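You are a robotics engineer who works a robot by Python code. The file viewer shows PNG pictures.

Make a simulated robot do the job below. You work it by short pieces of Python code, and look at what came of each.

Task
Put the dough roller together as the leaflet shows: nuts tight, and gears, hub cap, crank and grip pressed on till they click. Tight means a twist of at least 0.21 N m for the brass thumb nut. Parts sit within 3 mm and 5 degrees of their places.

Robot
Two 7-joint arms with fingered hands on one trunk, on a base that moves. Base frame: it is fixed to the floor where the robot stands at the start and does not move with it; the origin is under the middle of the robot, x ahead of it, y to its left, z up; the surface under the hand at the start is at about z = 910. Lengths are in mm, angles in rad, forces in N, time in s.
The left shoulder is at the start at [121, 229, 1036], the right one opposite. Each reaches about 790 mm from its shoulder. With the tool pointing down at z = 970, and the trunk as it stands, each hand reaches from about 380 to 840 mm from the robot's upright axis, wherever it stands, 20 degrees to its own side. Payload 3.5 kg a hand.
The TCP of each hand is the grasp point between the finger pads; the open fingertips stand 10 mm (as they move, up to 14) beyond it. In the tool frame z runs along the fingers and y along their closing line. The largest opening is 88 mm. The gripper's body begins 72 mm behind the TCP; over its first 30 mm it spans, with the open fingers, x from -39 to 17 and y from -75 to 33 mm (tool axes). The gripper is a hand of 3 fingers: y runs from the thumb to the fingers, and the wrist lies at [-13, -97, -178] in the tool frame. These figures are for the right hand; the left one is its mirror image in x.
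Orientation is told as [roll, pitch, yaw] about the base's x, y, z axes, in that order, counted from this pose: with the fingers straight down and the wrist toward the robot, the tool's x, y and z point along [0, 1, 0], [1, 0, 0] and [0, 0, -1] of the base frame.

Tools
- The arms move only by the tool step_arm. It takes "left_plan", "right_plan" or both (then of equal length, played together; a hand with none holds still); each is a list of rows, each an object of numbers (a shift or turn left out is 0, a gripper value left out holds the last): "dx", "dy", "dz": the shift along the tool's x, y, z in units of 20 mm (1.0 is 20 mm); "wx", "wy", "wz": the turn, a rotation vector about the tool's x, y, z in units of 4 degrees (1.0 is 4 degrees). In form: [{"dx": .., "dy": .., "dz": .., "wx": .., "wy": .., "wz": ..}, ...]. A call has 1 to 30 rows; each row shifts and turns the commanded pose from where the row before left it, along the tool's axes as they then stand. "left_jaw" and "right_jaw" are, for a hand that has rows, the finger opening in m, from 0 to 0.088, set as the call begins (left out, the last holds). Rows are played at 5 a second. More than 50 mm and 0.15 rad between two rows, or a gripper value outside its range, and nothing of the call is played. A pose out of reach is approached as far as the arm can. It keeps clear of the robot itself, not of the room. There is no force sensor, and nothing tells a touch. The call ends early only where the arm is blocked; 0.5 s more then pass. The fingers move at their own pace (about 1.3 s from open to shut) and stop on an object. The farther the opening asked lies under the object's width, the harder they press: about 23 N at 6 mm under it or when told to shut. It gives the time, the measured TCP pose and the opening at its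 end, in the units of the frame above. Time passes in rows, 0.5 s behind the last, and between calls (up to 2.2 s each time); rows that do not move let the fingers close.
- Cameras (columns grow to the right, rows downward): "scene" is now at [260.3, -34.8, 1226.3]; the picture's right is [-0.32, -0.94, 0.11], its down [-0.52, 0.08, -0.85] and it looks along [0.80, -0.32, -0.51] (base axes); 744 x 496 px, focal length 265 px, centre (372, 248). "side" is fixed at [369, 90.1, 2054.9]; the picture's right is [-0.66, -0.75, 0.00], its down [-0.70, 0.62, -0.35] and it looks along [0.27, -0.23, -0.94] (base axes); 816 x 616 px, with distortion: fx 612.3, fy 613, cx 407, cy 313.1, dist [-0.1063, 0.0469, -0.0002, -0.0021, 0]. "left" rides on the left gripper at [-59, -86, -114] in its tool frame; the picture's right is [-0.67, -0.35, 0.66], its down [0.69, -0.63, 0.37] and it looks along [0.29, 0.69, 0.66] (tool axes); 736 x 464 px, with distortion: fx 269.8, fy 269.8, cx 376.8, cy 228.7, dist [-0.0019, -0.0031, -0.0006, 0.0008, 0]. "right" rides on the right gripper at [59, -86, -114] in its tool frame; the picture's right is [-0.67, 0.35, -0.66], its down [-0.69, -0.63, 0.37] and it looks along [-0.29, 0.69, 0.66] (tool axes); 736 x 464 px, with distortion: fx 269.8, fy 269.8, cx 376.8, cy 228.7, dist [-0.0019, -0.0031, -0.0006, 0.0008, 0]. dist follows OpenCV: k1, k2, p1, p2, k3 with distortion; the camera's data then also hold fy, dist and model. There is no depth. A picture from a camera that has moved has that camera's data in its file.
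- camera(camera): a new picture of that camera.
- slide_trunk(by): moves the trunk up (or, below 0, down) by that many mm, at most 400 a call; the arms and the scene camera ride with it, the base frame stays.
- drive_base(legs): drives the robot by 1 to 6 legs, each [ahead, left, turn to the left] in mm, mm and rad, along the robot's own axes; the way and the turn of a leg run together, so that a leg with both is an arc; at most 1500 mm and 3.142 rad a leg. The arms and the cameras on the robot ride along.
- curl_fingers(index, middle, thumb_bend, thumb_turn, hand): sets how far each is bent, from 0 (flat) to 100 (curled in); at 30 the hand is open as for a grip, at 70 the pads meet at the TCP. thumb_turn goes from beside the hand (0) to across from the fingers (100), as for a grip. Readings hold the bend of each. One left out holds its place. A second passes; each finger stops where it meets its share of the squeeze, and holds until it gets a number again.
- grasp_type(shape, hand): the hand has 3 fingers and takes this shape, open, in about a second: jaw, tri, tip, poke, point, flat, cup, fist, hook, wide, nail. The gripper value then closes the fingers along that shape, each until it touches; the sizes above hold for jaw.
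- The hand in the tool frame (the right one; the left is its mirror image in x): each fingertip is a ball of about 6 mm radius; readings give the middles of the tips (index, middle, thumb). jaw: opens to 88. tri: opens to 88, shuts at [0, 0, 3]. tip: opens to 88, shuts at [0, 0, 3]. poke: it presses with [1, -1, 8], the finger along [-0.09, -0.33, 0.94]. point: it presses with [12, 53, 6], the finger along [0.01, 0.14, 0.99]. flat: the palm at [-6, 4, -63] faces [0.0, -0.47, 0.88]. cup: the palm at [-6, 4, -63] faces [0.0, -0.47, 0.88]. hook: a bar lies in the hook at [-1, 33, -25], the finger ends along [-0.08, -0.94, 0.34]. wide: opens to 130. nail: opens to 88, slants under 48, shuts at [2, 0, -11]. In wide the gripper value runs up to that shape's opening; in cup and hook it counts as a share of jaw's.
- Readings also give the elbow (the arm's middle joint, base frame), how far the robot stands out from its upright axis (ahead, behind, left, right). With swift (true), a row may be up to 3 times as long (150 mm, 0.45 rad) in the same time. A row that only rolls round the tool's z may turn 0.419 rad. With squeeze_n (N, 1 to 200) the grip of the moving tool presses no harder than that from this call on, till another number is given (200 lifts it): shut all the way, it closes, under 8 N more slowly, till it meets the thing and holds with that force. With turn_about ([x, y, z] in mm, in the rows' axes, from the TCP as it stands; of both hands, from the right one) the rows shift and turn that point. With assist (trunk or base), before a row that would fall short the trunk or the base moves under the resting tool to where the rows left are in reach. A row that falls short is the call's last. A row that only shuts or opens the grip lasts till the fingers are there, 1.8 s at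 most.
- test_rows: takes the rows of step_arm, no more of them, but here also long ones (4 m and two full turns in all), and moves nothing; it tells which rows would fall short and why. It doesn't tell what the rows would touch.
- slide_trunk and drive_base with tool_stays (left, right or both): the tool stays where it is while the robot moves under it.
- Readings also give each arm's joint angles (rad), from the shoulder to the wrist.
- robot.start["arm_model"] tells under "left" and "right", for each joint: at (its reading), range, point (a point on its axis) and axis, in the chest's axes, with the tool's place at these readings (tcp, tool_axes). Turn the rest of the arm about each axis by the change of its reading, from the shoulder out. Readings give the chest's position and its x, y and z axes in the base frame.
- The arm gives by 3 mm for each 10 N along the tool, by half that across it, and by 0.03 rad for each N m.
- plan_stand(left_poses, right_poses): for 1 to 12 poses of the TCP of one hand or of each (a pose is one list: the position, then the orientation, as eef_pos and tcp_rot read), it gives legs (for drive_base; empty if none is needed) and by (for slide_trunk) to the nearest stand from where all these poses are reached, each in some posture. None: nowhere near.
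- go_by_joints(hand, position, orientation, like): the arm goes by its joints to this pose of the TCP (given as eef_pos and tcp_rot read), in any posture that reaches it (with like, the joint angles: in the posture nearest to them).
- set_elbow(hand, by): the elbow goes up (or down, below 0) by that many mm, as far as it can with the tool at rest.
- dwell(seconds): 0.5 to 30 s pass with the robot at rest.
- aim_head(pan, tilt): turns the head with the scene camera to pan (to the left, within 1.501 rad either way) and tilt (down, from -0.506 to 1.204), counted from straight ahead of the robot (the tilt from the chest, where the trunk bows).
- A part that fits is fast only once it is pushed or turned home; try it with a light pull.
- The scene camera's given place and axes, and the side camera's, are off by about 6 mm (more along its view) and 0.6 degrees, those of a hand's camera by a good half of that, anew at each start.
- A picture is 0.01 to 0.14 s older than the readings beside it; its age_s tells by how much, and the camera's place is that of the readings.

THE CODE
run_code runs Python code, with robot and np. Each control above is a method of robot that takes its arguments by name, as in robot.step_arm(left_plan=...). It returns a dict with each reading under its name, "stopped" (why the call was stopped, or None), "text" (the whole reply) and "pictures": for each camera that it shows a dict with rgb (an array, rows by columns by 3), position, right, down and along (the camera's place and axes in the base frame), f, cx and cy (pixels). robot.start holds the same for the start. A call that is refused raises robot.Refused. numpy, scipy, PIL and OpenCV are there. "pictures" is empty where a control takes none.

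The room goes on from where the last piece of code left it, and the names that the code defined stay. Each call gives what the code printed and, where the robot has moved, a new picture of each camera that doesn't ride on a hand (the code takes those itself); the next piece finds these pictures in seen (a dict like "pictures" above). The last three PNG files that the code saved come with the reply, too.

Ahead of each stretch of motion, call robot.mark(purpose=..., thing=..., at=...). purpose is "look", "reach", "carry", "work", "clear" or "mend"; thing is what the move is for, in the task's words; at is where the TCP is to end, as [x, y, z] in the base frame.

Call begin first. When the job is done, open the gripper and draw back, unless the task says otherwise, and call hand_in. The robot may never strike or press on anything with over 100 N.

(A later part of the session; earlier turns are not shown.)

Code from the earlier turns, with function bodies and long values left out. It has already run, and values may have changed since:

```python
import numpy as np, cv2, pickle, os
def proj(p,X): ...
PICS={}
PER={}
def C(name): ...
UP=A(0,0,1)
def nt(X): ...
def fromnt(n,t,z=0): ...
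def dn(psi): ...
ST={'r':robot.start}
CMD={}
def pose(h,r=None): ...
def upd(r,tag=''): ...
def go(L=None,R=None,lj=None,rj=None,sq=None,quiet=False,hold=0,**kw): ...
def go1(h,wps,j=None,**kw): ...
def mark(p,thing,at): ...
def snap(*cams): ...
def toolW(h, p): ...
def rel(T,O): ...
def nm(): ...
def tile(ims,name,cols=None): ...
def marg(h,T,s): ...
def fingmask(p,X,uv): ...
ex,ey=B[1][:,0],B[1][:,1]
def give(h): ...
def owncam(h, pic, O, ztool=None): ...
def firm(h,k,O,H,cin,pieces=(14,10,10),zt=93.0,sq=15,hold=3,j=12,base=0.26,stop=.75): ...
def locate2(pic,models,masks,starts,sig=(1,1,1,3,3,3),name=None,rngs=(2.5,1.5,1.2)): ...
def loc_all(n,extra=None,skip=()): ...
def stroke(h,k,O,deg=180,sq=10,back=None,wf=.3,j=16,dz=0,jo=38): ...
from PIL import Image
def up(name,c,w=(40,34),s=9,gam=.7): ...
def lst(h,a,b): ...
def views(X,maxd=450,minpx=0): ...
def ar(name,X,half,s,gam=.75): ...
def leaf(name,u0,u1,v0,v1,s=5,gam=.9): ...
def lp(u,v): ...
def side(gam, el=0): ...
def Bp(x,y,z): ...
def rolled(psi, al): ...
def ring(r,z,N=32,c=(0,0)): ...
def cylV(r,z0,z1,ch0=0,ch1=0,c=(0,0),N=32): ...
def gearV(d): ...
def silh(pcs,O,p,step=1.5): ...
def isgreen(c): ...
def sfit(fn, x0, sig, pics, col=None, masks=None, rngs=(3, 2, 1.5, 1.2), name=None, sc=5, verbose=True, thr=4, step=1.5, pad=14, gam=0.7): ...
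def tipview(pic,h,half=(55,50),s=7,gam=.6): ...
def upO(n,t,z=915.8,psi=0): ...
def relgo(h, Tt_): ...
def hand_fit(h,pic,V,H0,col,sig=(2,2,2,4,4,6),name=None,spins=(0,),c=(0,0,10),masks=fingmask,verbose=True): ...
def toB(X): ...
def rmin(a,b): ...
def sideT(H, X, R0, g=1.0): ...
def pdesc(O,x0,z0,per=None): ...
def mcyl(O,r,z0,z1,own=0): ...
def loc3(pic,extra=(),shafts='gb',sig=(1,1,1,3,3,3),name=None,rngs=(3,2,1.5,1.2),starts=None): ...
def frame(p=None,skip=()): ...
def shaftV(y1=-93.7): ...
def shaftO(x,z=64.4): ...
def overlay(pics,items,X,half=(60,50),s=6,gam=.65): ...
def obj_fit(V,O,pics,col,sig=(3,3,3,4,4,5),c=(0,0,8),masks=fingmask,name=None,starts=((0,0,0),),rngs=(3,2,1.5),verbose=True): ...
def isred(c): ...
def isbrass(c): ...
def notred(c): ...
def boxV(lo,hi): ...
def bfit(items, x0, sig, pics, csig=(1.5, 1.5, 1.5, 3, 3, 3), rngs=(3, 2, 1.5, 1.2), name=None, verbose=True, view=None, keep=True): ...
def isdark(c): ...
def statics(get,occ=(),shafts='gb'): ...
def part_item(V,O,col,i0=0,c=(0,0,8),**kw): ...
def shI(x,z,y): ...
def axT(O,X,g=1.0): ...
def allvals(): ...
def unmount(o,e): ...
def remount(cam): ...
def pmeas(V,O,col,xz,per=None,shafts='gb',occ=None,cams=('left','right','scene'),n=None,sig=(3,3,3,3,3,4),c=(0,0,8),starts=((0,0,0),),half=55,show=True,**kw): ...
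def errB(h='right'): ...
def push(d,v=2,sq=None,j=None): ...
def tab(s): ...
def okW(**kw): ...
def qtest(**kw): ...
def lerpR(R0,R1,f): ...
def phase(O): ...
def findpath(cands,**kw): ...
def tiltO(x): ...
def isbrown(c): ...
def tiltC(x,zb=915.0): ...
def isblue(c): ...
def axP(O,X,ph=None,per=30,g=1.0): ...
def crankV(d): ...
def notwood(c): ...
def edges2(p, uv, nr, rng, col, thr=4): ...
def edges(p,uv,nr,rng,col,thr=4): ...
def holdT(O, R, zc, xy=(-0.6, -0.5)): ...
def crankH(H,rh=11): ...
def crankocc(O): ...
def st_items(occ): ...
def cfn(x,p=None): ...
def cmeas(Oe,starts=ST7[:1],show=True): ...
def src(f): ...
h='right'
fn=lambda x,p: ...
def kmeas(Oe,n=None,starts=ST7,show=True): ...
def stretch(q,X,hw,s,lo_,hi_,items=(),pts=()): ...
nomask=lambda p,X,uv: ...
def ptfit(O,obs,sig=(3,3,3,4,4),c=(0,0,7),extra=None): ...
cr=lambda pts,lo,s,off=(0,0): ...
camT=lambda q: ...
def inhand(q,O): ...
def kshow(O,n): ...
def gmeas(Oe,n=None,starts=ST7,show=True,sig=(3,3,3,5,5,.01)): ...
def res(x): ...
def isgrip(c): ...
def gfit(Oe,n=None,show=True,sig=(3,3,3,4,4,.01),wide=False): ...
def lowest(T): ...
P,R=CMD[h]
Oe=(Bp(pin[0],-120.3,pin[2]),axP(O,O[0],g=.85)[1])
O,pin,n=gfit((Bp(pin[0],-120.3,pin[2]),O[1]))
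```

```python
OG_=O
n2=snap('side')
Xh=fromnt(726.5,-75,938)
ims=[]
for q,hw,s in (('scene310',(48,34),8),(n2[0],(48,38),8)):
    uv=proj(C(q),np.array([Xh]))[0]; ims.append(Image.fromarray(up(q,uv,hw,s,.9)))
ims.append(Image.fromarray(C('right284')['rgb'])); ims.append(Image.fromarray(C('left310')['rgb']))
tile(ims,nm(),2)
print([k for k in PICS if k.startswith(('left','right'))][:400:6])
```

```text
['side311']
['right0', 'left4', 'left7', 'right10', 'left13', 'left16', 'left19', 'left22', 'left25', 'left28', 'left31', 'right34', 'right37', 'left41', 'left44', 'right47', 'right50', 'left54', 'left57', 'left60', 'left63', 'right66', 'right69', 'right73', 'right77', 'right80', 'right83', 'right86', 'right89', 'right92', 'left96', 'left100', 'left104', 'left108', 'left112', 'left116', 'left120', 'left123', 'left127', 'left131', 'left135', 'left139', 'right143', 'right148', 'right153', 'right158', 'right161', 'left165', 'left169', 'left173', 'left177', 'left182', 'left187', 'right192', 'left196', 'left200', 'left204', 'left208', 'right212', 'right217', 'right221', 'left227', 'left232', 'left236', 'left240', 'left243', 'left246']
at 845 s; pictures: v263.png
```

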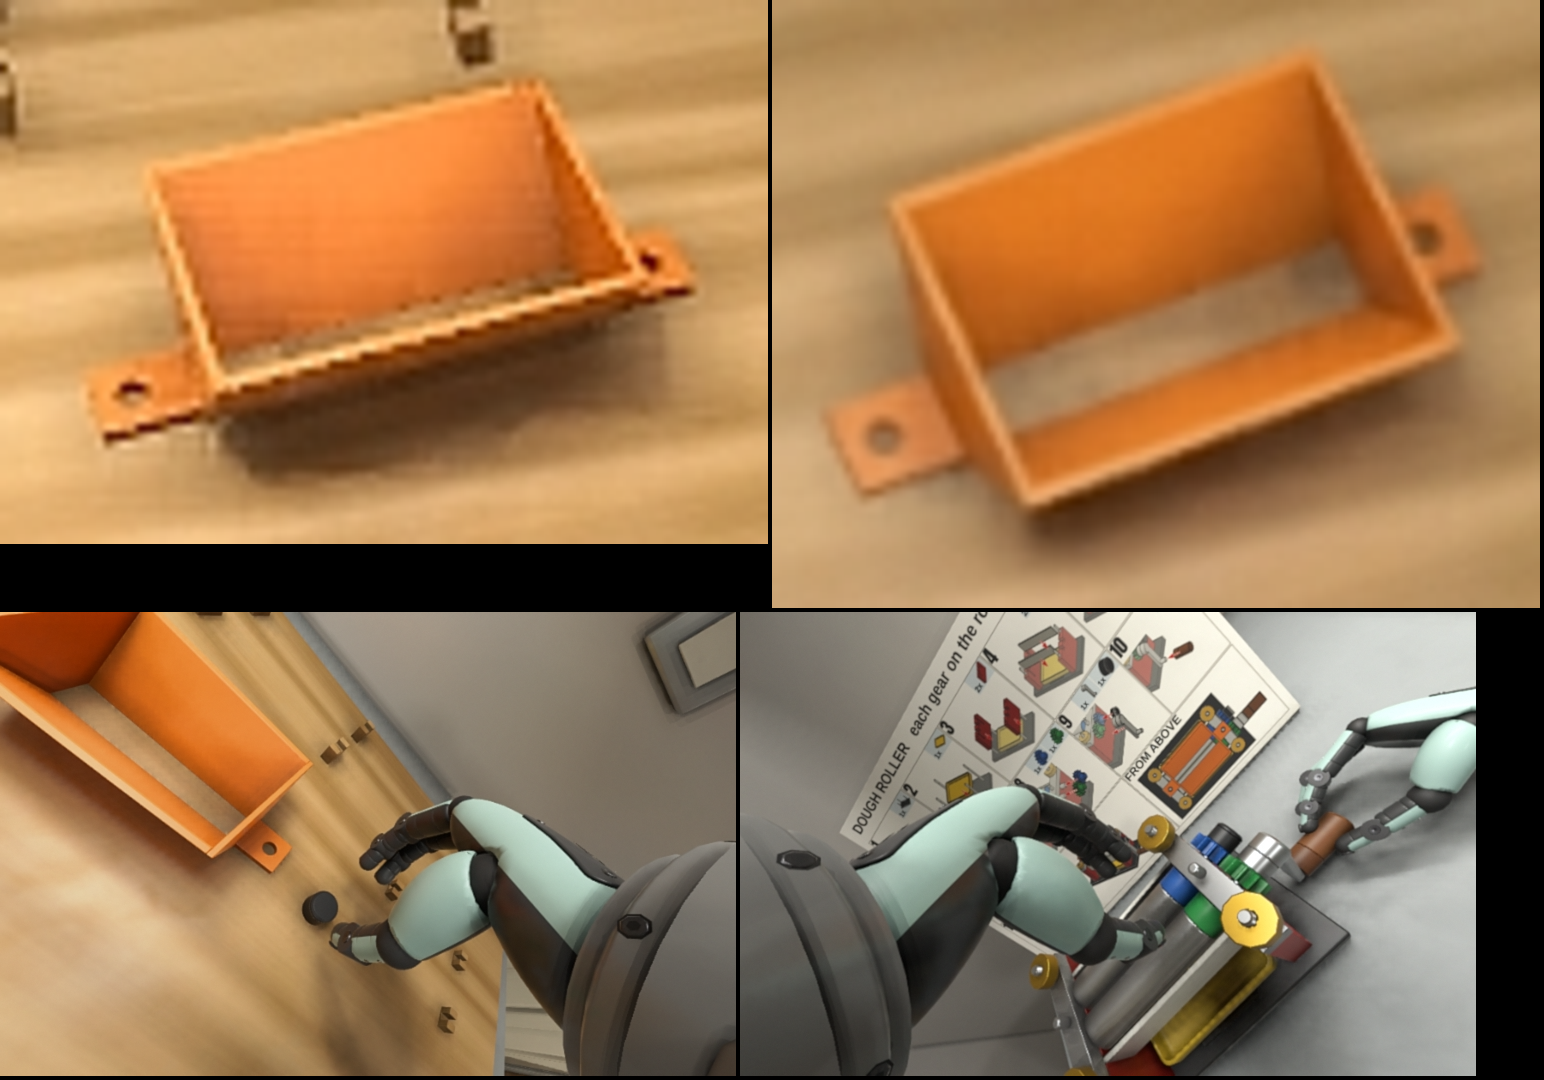

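```python
def isorange(c): return np.clip((.40-c[...,2]/(c[...,0]+4))/.06,0,1)*np.clip((.70-c[...,1]/(c[...,0]+4))/.06,0,1)
def hopV(a,b,L,H,e,E,th):
    tr=np.array([(sx*w,sy*L,z) for w,z in((b,0),(a,H)) for sx in(-1,1) for sy in(-1,1)],float)
    return [tr,boxV((-e,L-1,0),(e,E,th)),boxV((-e,-E,0),(e,-L+1,th))]
vis=[]
for k in PICS:
    if k.startswith(('left','right')):
        p=C(k); d=Xh-p['position']; 
        if np.linalg.norm(d)<330 and d@p['along']>0:
            uv=proj(p,np.array([Xh]))[0]
            if 40<uv[0]<696 and 30<uv[1]<434: vis.append((k,int(np.linalg.norm(d))))
print(vis)
print(nt(upO(726.5,-75,915.8,2)[0]),nt(upO(726.5,-75,915.8,2)[0]+upO(726.5,-75,915.8,2)[1][:,0]*100))
S0=(172.8,44.3,-5.4)
for hd in('left','right'):
    print(hd,[marg(hd,(fromnt(726.5,-75,z),dn(2)),S0) for z in(957,1000,1070)],[marg(hd,(Bp(0,0,z),dn(2.86)),S0) for z in(123,150,180)])
```

```text
[('left3', 279), ('left4', 279), ('left5', 224), ('left6', 224), ('left7', 224), ('left8', 259), ('left29', 311), ('left30', 311), ('right237', 251), ('right238', 238), ('right239', 249), ('right271', 247), ('right272', 228), ('right273', 228), ('right274', 242), ('right284', 186), ('right285', 153), ('right286', 155), ('right287', 154), ('right288', 154)]
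[726.5 -75.  915.8] [826.44 -71.51 915.8 ]
left [np.float64(0.75), np.float64(0.78), np.float64(0.81)] [np.float64(0.45), np.float64(0.48), np.float64(0.51)]
right [np.float64(0.75), np.float64(0.75), np.float64(0.79)] [-272, -277, -265]
at 845 s; pictures: none, as the robot has not moved
```

```python
pics=['right284','right286','right237','right272','left5','scene310','side311']
for q in pics: PER[q]=PER.get(q,np.zeros(6))
fnH=lambda x:(hopV(*x[4:11]),upO(x[0],x[1],x[2],x[3]))
xh=[726.5,-75,915.8,2,43.5,15,57.5,44,14,87,4]
xh=bfit([dict(fn=fnH,col=isorange,step=2.5)],xh,[4,4,.4,2,3,4,3,3,3,4,1],pics,rngs=(6,4,3,2,1.5,1.2),name=nm(),view=(Xh,105))
```

```text
fit [729.22 -76.23 915.6    1.74  41.41  16.18  57.77  44.32  12.17  86.14   4.43] 
 sd [0.78 0.65 0.37 0.11 0.15 0.43 0.18 0.24 0.14 0.24 0.32] score 562
   right284 [-1.2 -0.4  2.  -3.7 -2.6  1.1] 187/412
   right286 [ 1.1 -1.7 -0.3 -2.2 -0.1 -0.1] 116/549
   right237 [-0.3  1.1  0.8 -0.6  0.1  0.6] 64/103
   right272 [-0.9  2.2  1.2 -0.  -0.9 -0.9] 80/295
   left5 [0.5 0.  0.2 2.7 1.4 0.9] 92/204
   scene310 [ 0.  -0.2 -0.2 -0.   0.5 -1. ] 60/84
   side311 [ 0.2 -0.1 -0.3 -0.8  0.4  1. ] 70/93
at 845 s; pictures: v264.png
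```

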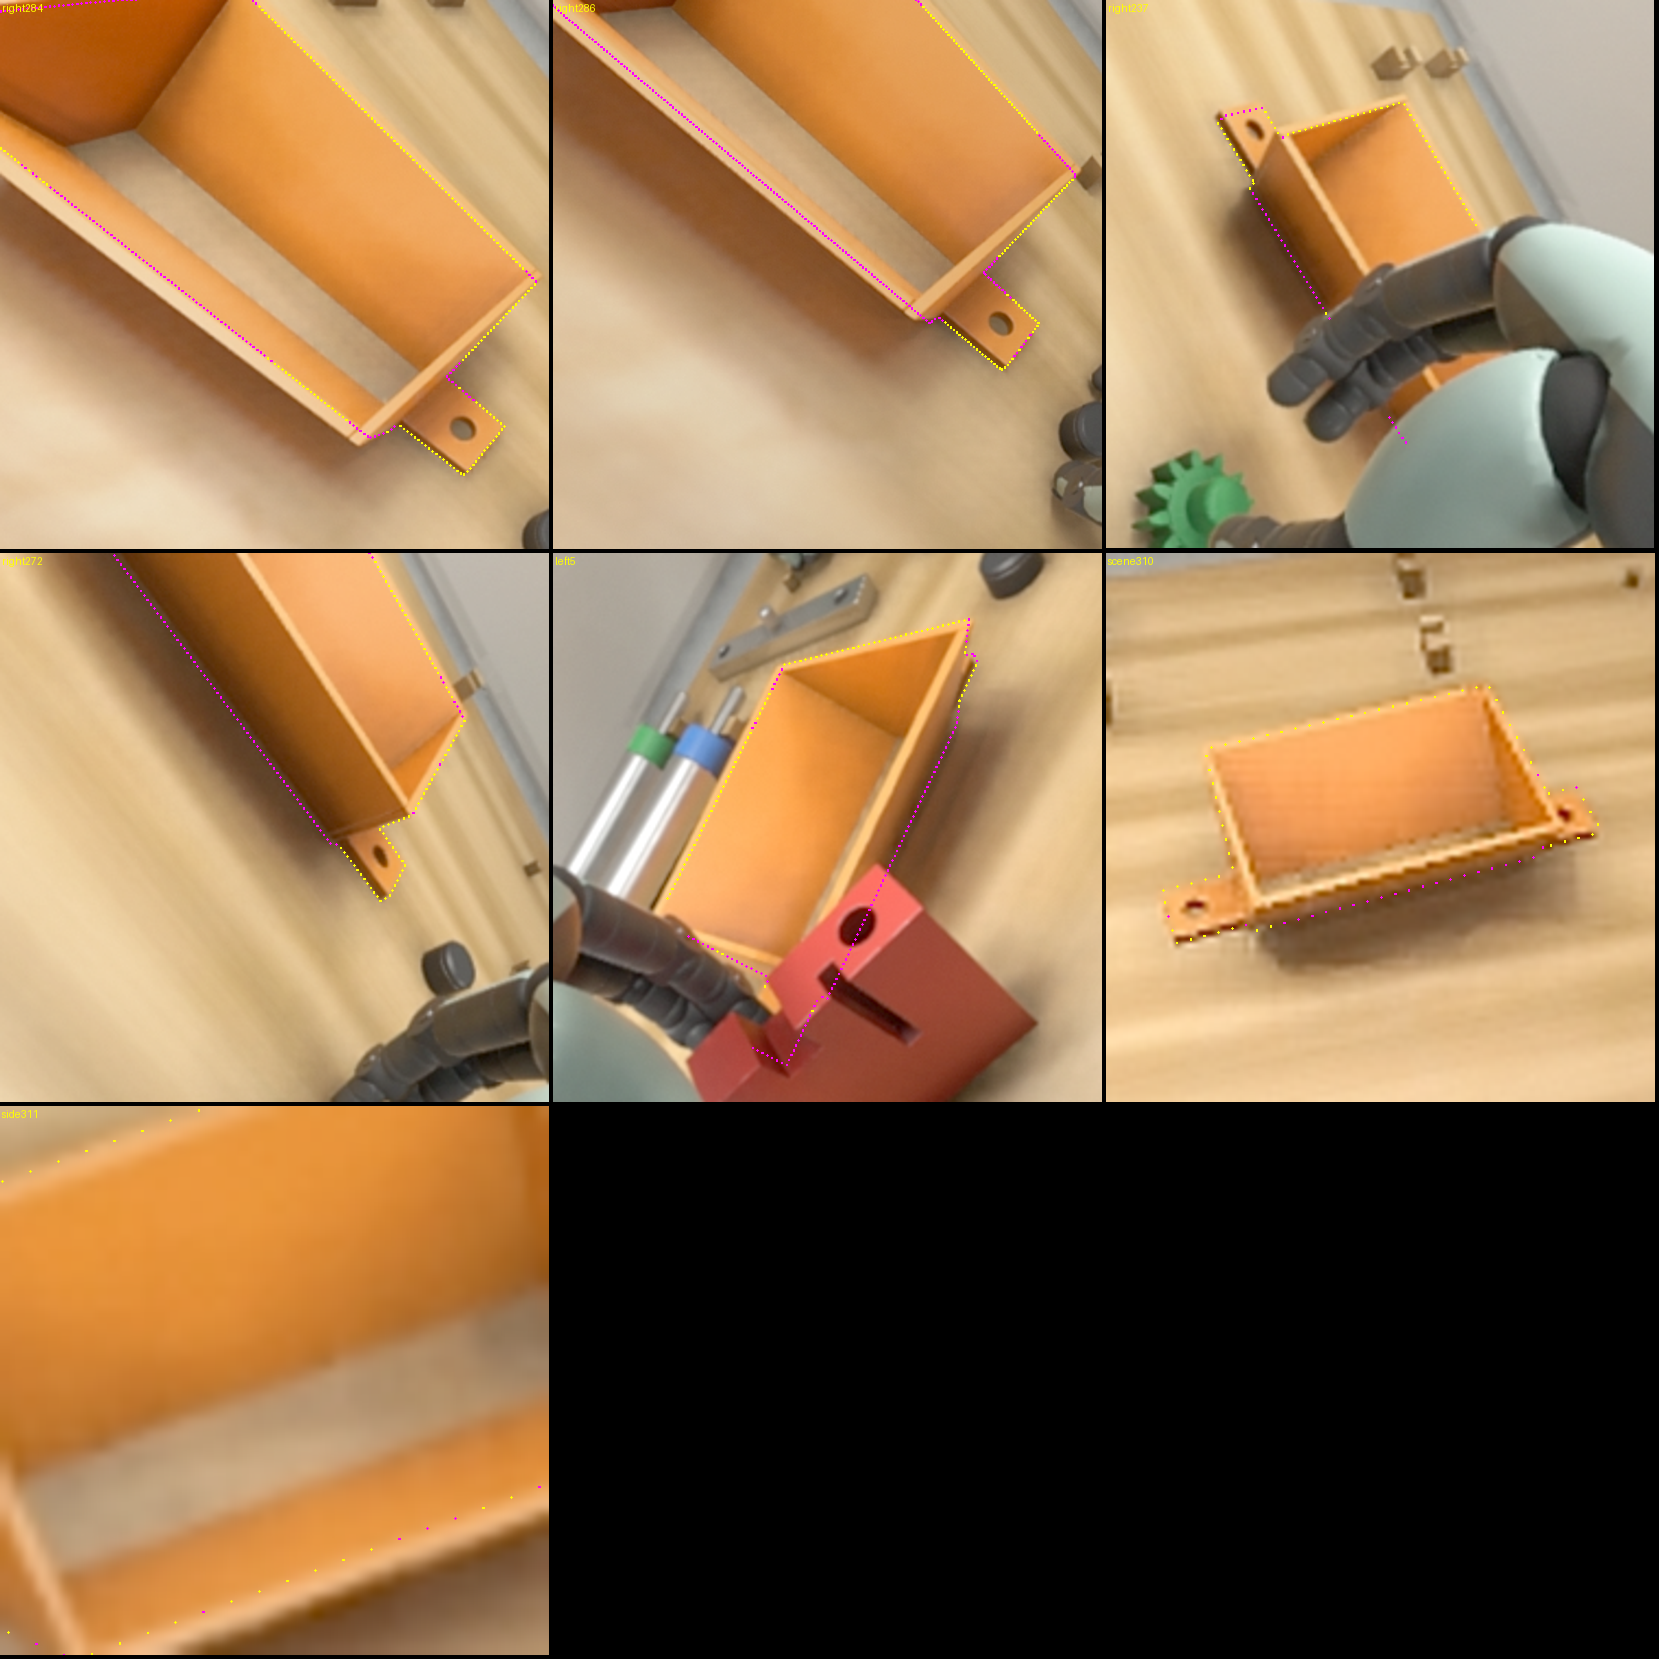

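```python
def hopV(a,b,L,H,e,E,th):
    tr=np.array([(sx*w,sy*L,z) for w,z in((b,0),(a,H-1.5),(a-2.5,H)) for sx in(-1,1) for sy in(-1,1)],float)
    return [tr,boxV((-e,L-1,0),(e,E,th)),boxV((-e,-E,0),(e,-L+1,th))]
pics=['right284','right286','right237','right272','left5','scene310']
xh=[727.8,-76.2,915.6,1.74,44,17,57.8,45,12.2,86.1,4.4]
xh=bfit([dict(fn=fnH,step=2.5,thr=5)],xh,[4,4,.4,2,3,4,3,3,3,4,1],pics,rngs=(3,2,1.5,1.2),name=nm(),view=(Xh,105))
```

```text
fit [727.65 -75.66 915.88   1.7   42.81  18.84  57.67  44.07  11.82  85.79   4.84] 
 sd [0.85 0.65 0.38 0.1  0.19 0.19 0.22 0.22 0.13 0.3  0.31] score 701
   right284 [ 0.1 -0.2  1.5  0.6  5.6 -0.1] 194/422
   right286 [ 0.8 -1.1 -2.  -2.9 -2.9  1.2] 279/567
   right237 [ 1.9  1.3 -0.8 -0.2  1.6  2. ] 88/103
   right272 [-0.2  2.   0.3 -0.  -0.5 -0. ] 85/295
   left5 [ 1.3 -2.  -2.   3.1  1.5 -1.1] 148/199
   scene310 [-1.  -0.  -0.2  0.3  4.6 -2.2] 80/85
at 845 s; pictures: v265.png
```

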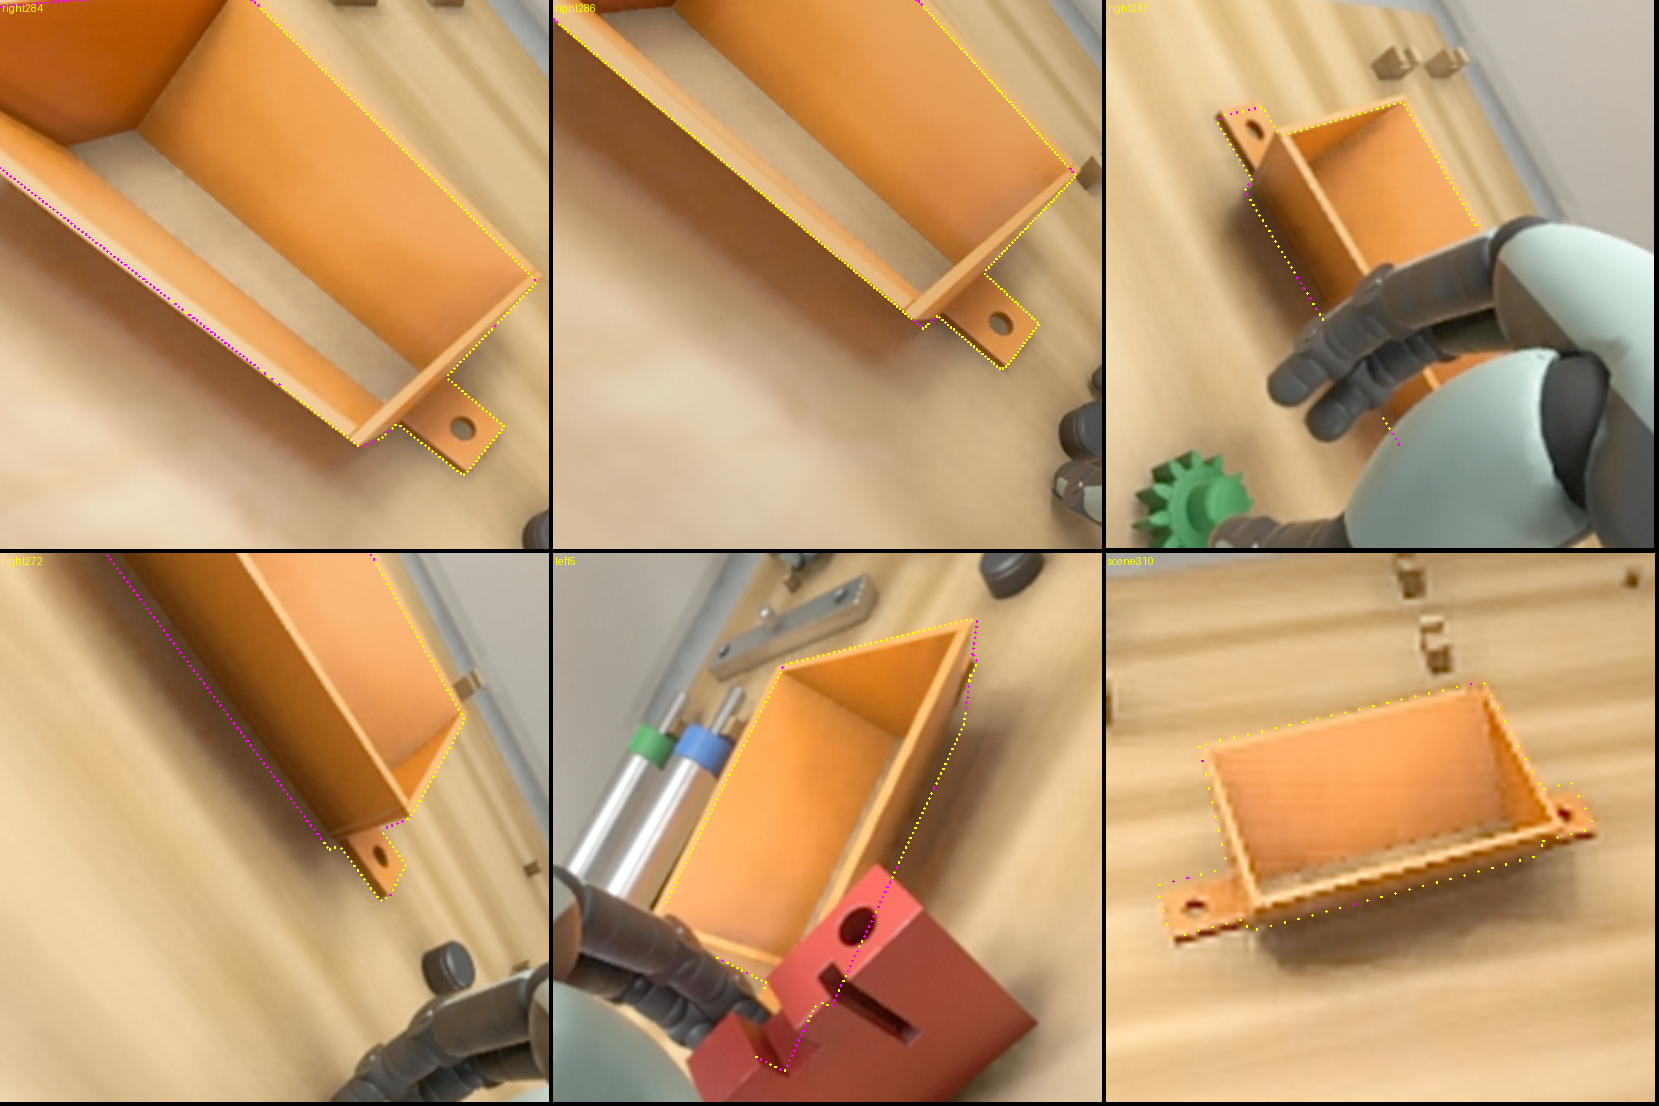

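```python
HV=hopV(43.2,17.5,57.7,44.3,12,86,4.5); OH=upO(727.4,-75.7,915.8,1.7)
P,R=CMD['right']
Wr0=[(P+ey*2.7,R),(P-ey*42+UP*8,R)]
Rr=lerpR(R,dn(0),.55)
Wr=[(fromnt(635,110,1020),lerpR(R,Rr,.35)),(fromnt(600,-130,1075),lerpR(R,Rr,.8)),(fromnt(600,-340,1075),Rr)]
Pl,Rl=CMD['left']; Rh=dn(1.7)
Tpre=(fromnt(727.4,-75.7-1.5,1005),Rh)
Wl=[(fromnt(680,300,1075),lerpR(Rl,Rh,.25)),(fromnt(720,20,1060),lerpR(Rl,Rh,.9)),Tpre]
print(qtest(R=Wr0+Wr)); print(qtest(L=Wl+[(fromnt(727.4,-77,950),Rh),(fromnt(727.4,-77,1030),Rh),(fromnt(690,200,1095),Rh),(Bp(0,0,165),dn(2.86)),(Bp(0,0,118),dn(2.86))]))
print(ST['r'].keys())
```

```text
(True, 'every row is in reach\nright fingertips at the last pose, as now bent (base frame): [[444.0, -534.0, 1075.0], [442.0, -548.0, 1067.0], [420.0, -533.0, 1072.0]]')
(True, 'every row is in reach\nleft fingertips at the last pose, as now bent (base frame): [[798.0, 158.0, 1039.0], [802.0, 171.0, 1039.0], [751.0, 180.0, 1040.0]]')
dict_keys(['stopped', 'text', 't', 'left_eef_pos', 'left_tcp_rot', 'left_gripper_width', 'left_shape', 'left_bend', 'left_fingertips', 'left_joint angles', 'left_elbow', 'right_eef_pos', 'right_tcp_rot', 'right_gripper_width', 'right_shape', 'right_bend', 'right_fingertips', 'right_joint angles', 'right_elbow', "right joints allow a turn about the tool's z of", 'trunk travel left (down, up)', 'robot x, y, heading', 'stands out', 'chest position', 'chest axes', 'head pan, tilt'])
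at 845 s; pictures: scene, side
```

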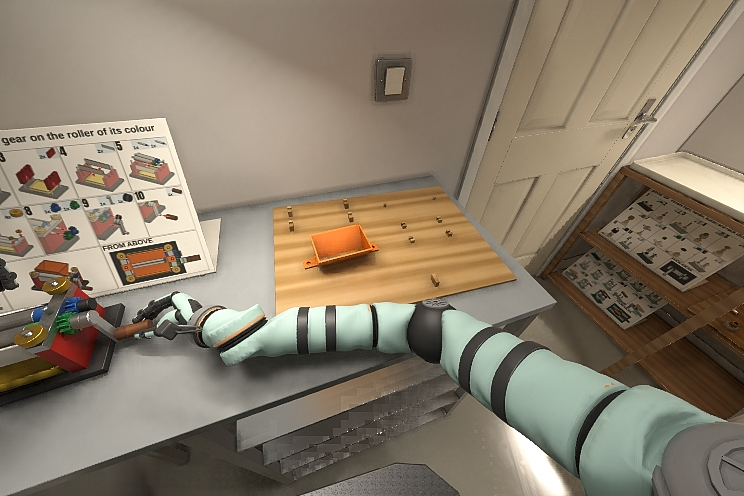

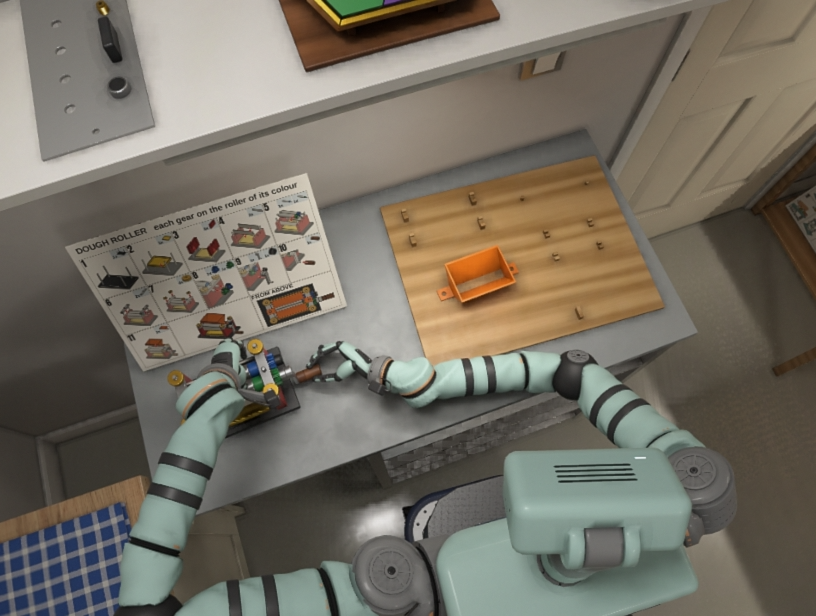

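```python
mark('clear','grip',Wr0[1][0])
go1(h,[Wr0[0]],32,v=4,sq=10,quiet=True,hold=1); print(ST['r']['right_gripper_width'],errB())
assert ST['r']['right_gripper_width']>24
go1(h,[Wr0[1]],v=12,quiet=True)
O,pin,n=gfit(OG_); OG_=O; n_fin=n
import dis
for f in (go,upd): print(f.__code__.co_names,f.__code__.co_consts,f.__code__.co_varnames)
```

```text
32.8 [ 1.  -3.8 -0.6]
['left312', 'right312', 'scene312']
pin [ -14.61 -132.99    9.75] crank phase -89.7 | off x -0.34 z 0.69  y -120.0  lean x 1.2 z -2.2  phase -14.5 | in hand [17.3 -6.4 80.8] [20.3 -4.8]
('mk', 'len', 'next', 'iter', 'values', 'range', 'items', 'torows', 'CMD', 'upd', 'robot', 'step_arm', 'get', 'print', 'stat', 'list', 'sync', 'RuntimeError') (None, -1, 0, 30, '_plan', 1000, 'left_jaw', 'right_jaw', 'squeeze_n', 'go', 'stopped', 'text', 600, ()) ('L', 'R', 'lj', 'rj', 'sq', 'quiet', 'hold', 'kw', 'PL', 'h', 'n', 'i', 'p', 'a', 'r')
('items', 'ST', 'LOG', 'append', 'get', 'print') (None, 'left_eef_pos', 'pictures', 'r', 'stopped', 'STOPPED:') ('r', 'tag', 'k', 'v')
at 848 s; pictures: scene, side, v266.png
```

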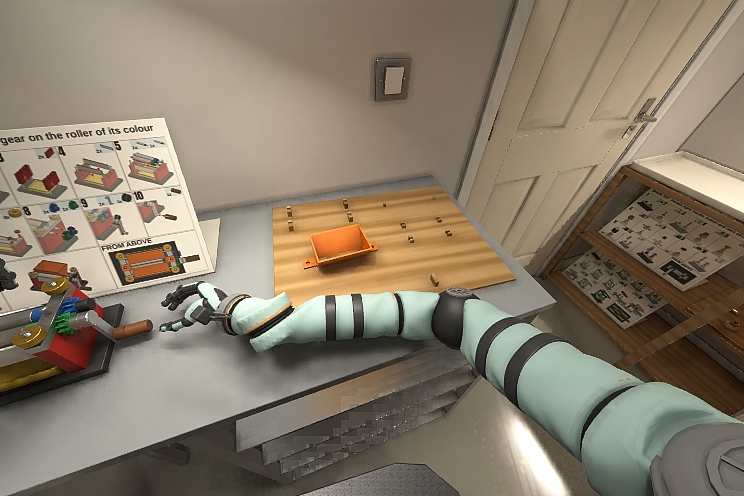

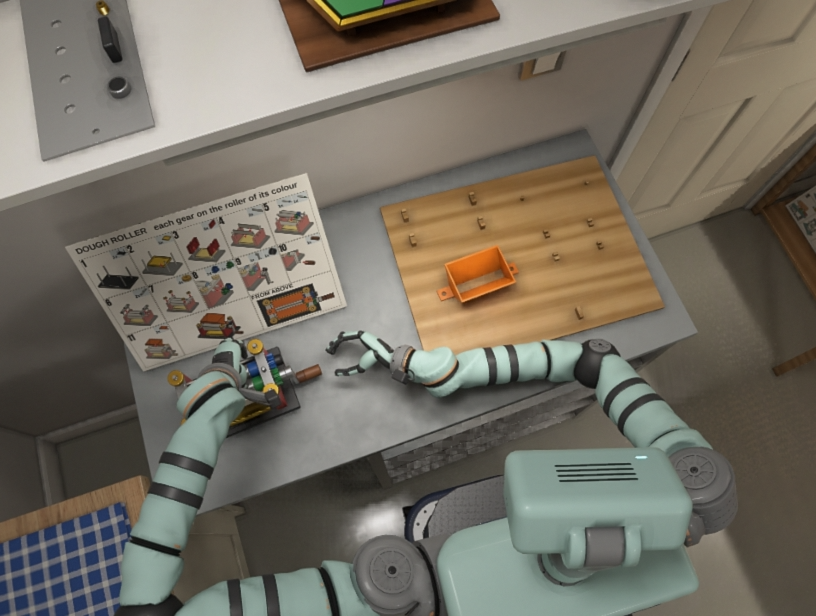

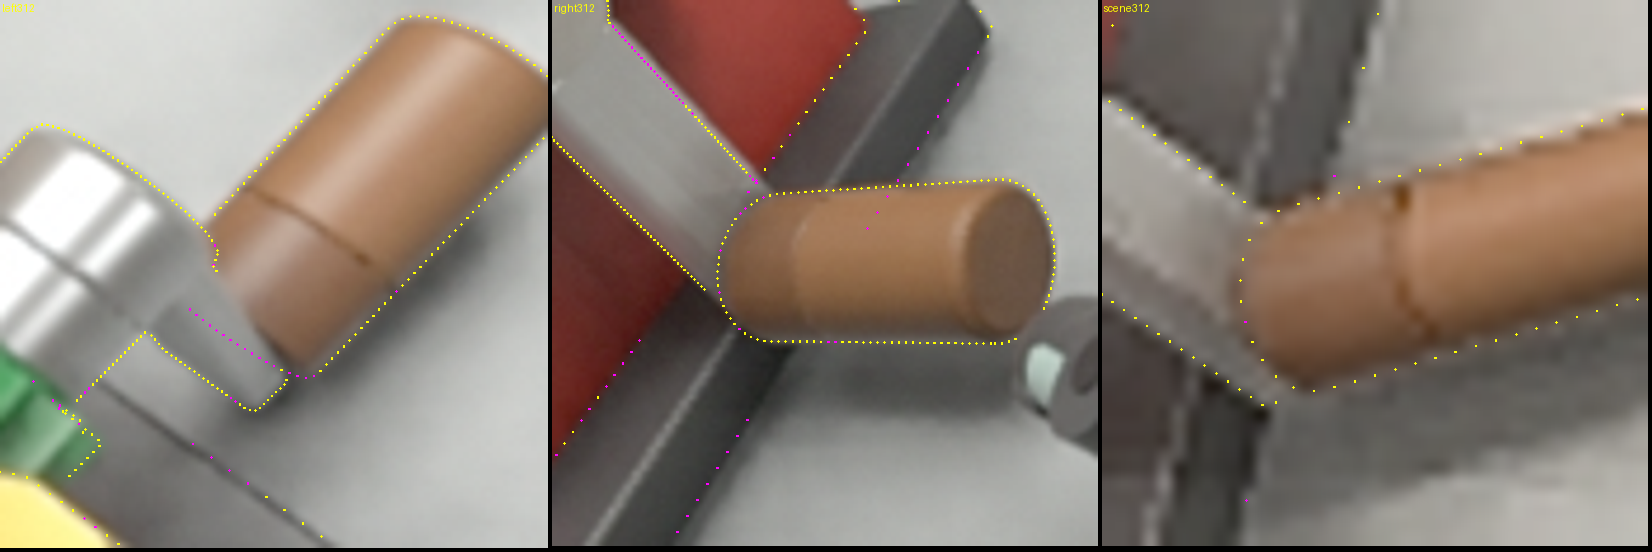

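```python
mark('reach','hopper',fromnt(727.4,-77,953))
r=robot.grasp_type(shape='wide',hand='left'); upd(r,'shape'); print(ST['r']['left_fingertips'],ST['r']['left_gripper_width'])
go(L=Wl,R=Wr,lj=108)
print(ST['r']['left_fingertips'])
n=snap('left','right','scene')
for q in n: PER[q]=np.zeros(6)
overlay(n,[(HV,OH)],Xh,(150,120),2)
```

```text
[[-5.2, 68.4, -10.7], [9.1, 70.0, -9.8], [0.5, -70.6, -12.2]] 128.4
l t855 nt [ 727.4  -77.7 1003.7] psi 1.8 z [-0.    0.01 -1.  ] err [ 0.  -0.5 -1.3] rot [0.45 0.13 0.1 ] w 107.2 q [ 1.8  0.4 -1.4  1.4  1.6 -1.7  2.1] el [ 559.  210. 1212.]
r t855 nt [ 596.4 -344.3 1075.4] psi -0.1 z [ 0.    0.54 -0.84] err [-3.6 -4.3  0.4] rot [ 0.32 -0.1   0.07] w 32.8 q [ 1.4  2.  -1.3  2.   2.5 -0.8  0.4] el [ 217. -486. 1255.]
[[-5.3, 60.2, -4.0], [8.7, 59.7, -1.6], [0.8, -59.2, -3.2]]
['left313', 'right313', 'scene313']
at 855 s; pictures: scene, side, v267.png
```

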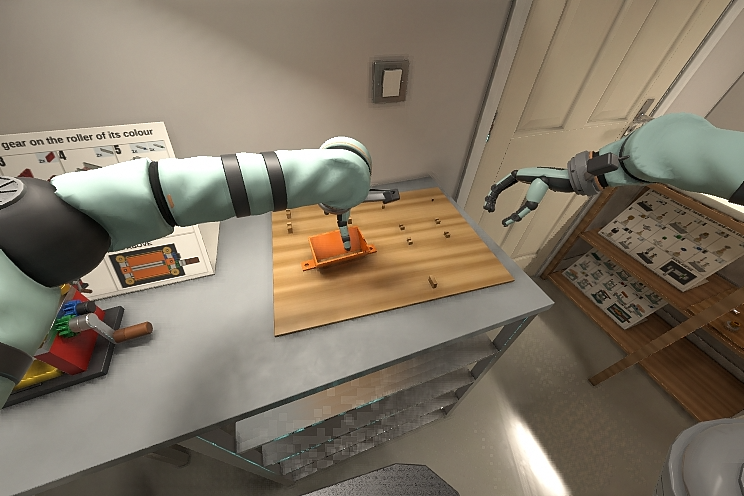

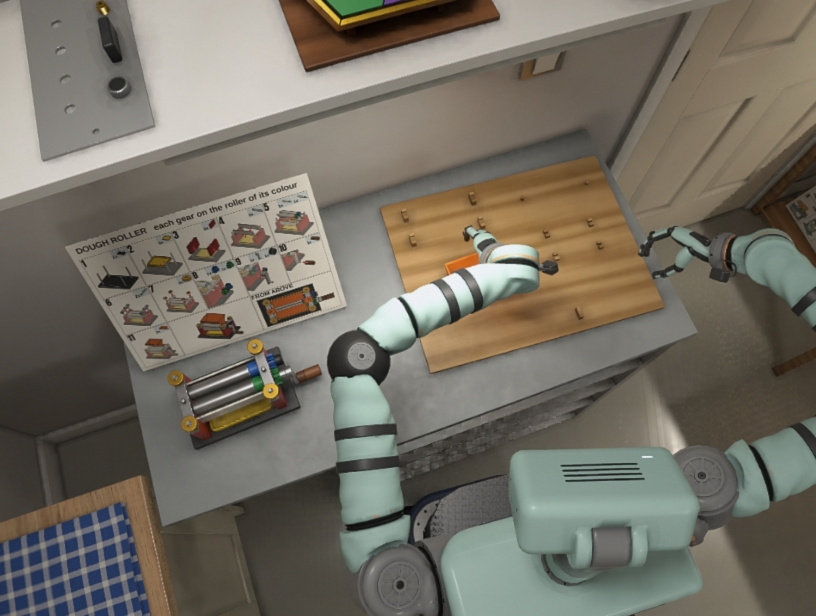

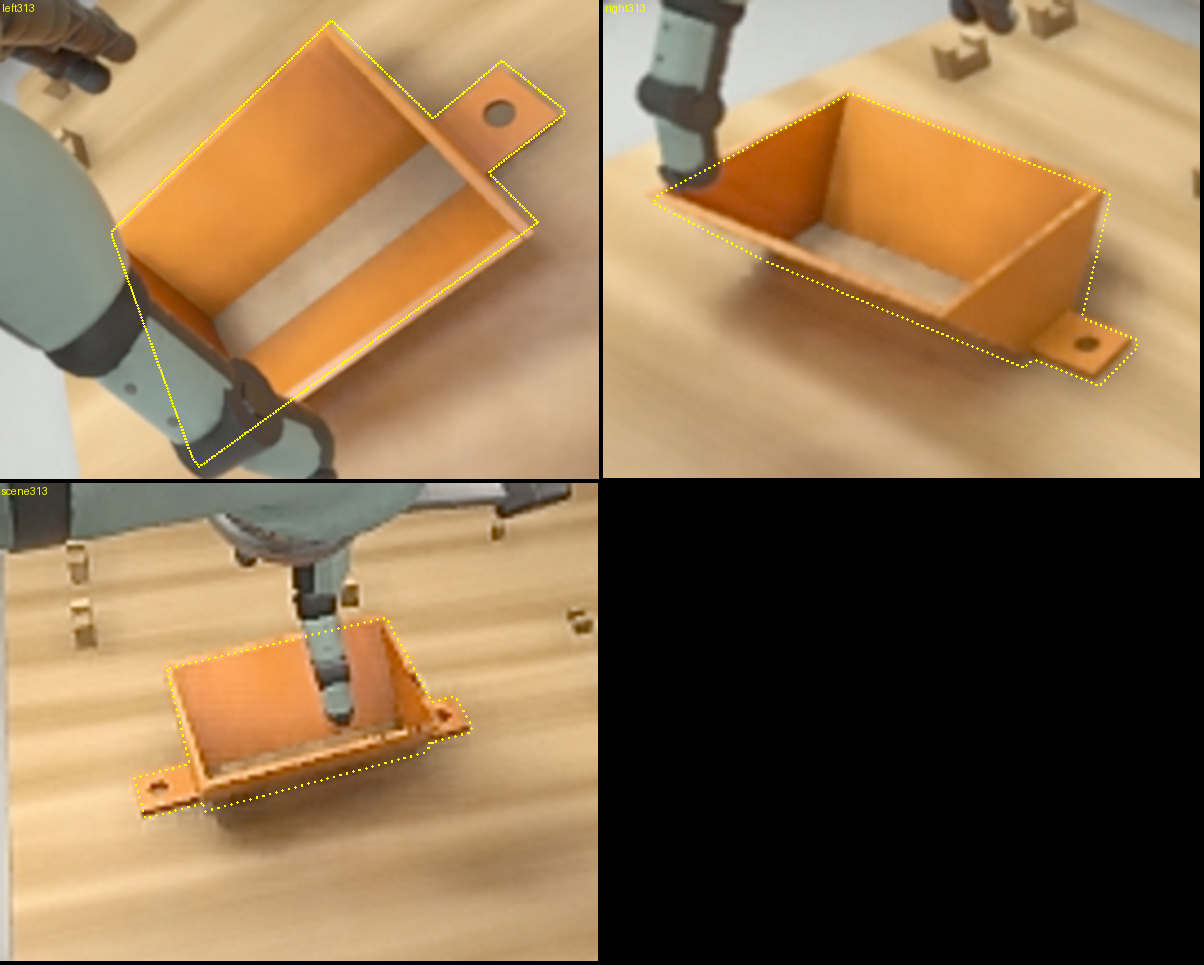

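```python
pics=['left313','right313','right284','right286','right237']
xh=[727.2,-75.7,915.8,1.7,44.2,17.5,57.7,44.3,12,86,4.5]
hole=lambda sg:(lambda x:([cylV(x[12],x[10]-.02,x[10],c=(0,sg*x[11]))],upO(*x[:4])))
xh=bfit([dict(fn=fnH,step=2.5,thr=3),dict(fn=hole(-1),step=1.,thr=4,only=('left313','right284','right286','right313'))],xh+[75,4.6],[3,3,.4,2,2,.5,2,2,2,2,1,2,1],pics,rngs=(2.5,2,1.5,1.2),name=nm(),view=(Xh,105))
print(PER['left313'])
p=C('right313'); uv=proj(p,np.array([fromnt(727,-77,1010)]))[0]
Image.fromarray(up('right313',uv,(110,90),5,.8)).save(nm())
```

```text
fit [727.   -75.57 916.     1.66  43.5   18.85  57.05  43.86  11.88  85.43   4.78  74.51   4.78] 
 sd [0.83 0.77 0.38 0.1  0.18 0.18 0.23 0.21 0.1  0.31 0.2  0.28 0.04] score 780
   left313 [ 2.4 -0.7 -2.8 -1.7  8.9 -2. ] 159/204 16/47
   right313 [-1.  -0.7 -0.2  2.3  1.  -4.4] 107/129 20/20
   right284 [-2.4  0.7  2.  -0.  -2.2  2.7] 217/415 44/44
   right286 [ 0.1 -0.4 -1.2 -1.7 -1.2  2.8] 260/557 51/51
   right237 [ 0.9  1.1 -0.5 -0.   1.4  1.9] 97/103
[ 2.37 -0.74 -2.83 -1.66  8.92 -2.04]
at 855 s; pictures: v268.png, v269.png
```

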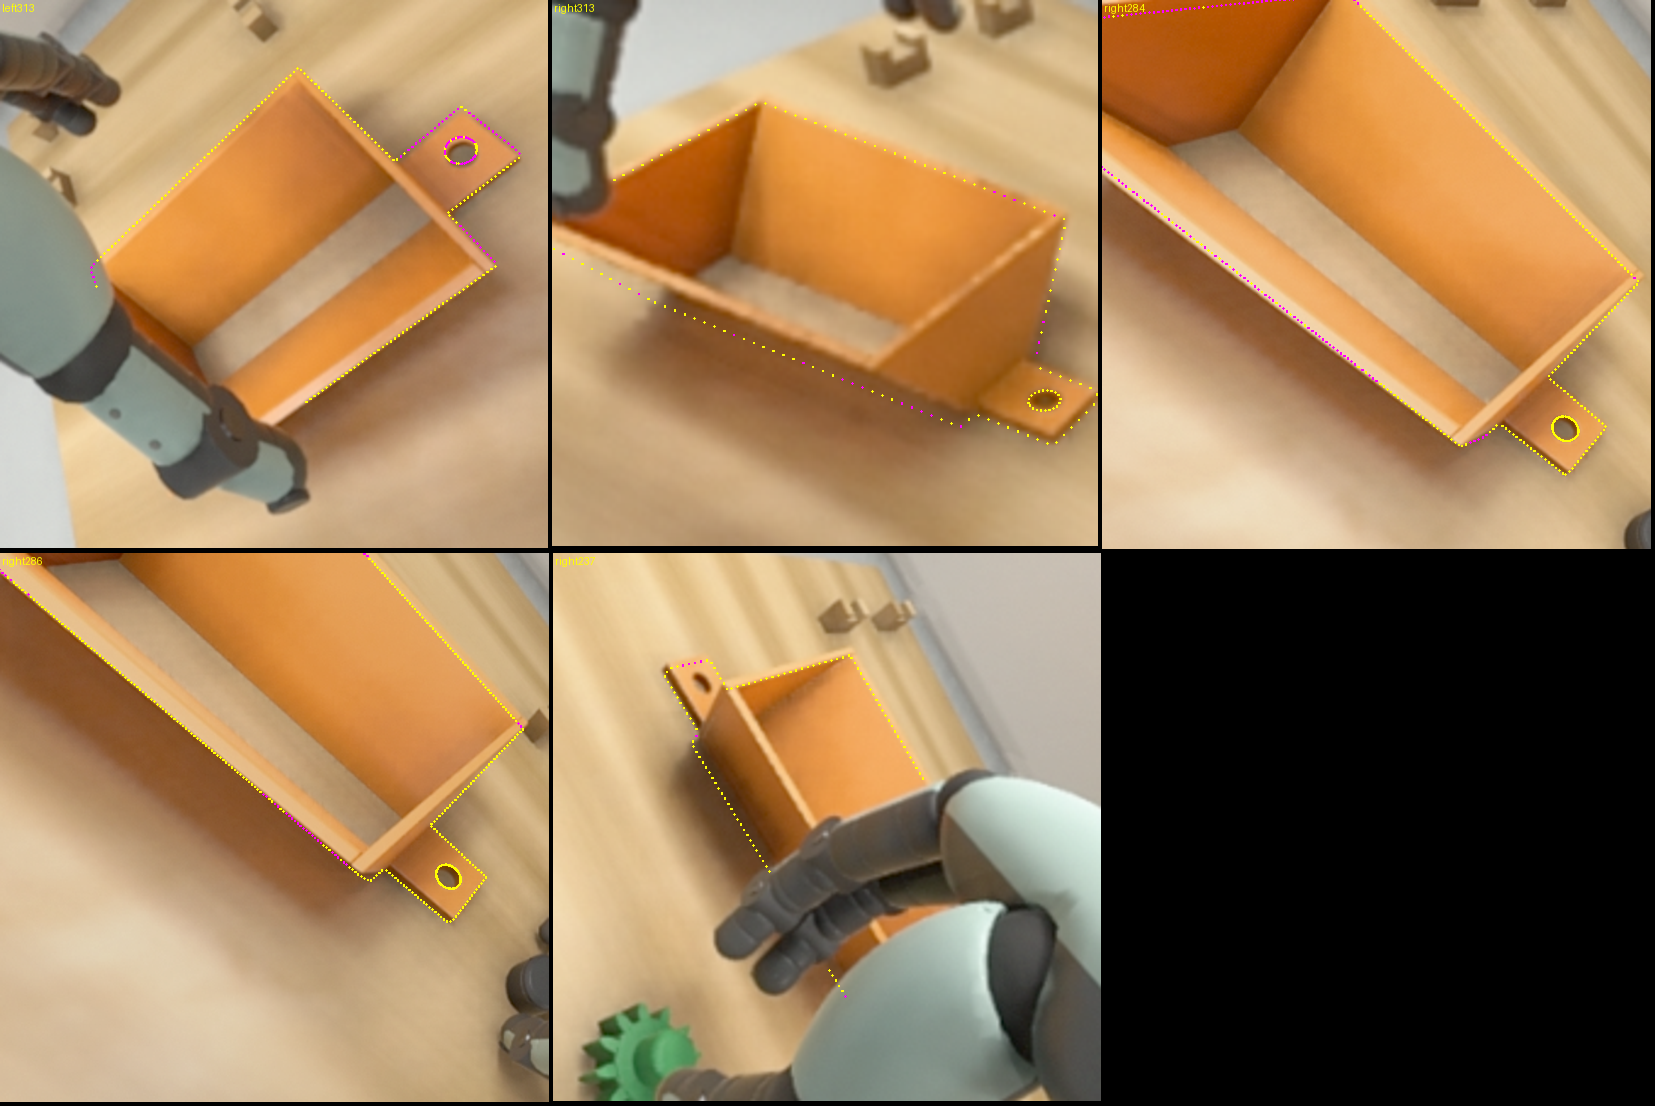

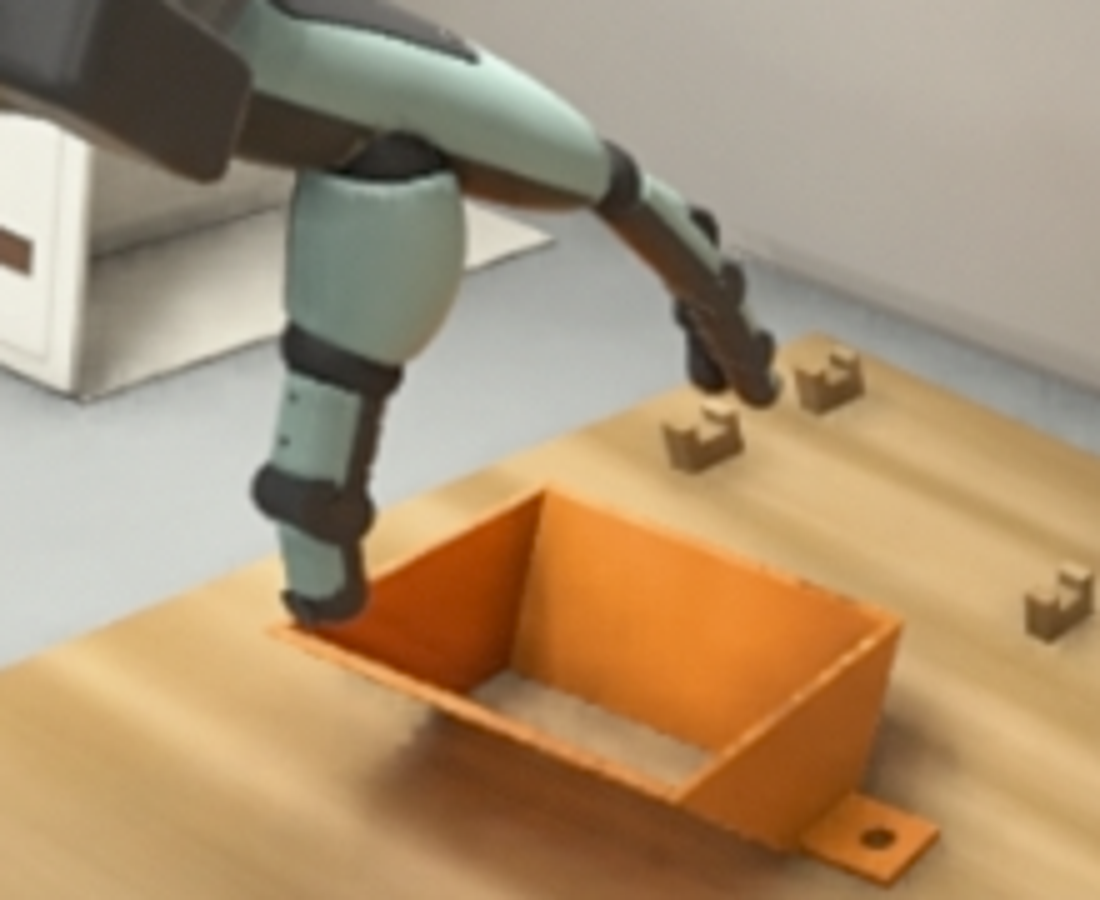

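```python
h='left'
HV=hopV(43.9,17.5,57.4,44.2,12,85.7,4.6); OH=upO(727.1,-75.7,915.8,1.7)
T=(OH[0]-OH[1][:,1]*1.2+UP*(953-915.8),dn(1.7)); Tc=relgo(h,T); Tc=(Tc[0]-UP*.6,Tc[1])
go1(h,[(Tc[0]+UP*20,Tc[1]),Tc],100,v=13,hold=1)
print(ST['r']['left_fingertips'])
n=snap('left','right','scene')
for q in n: PER[q]=np.zeros(6)
x=sfit(lambda x,p:(HV,upO(*x)),[727.1,-75.7,915.8,1.7],[2,2,.7,.5],[n[0]],None,fingmask,rngs=(3,2,1.5,1.2),thr=3)
Hh=rel(toolW(h,C(n[0])),upO(*x)); print(Hh[0].round(1))
overlay(n[:2],[(HV,upO(*x))],Xh,(190,150),2)
```

```text
l t856 nt [726.2 -76.4 953.2] psi 1.8 z [-0.    0.01 -1.  ] err [-0.9 -0.  -0.5] rot [0.4  0.18 0.1 ] w 101.8 q [ 1.8  0.3 -1.5  1.4  1.5 -1.7  2.1] el [ 562.  210. 1180.]
[[-5.4, 54.8, -2.1], [8.6, 56.1, -0.7], [0.1, -55.2, -2.1]]
['left314', 'right314', 'scene314']
fit [728.18 -76.02 913.79   1.48] sd [0.05 0.04 0.08 0.04] left314 326/349 0.38 score 243
[ 0.   2.1 39.4]
at 857 s; pictures: scene, side, v270.png
```

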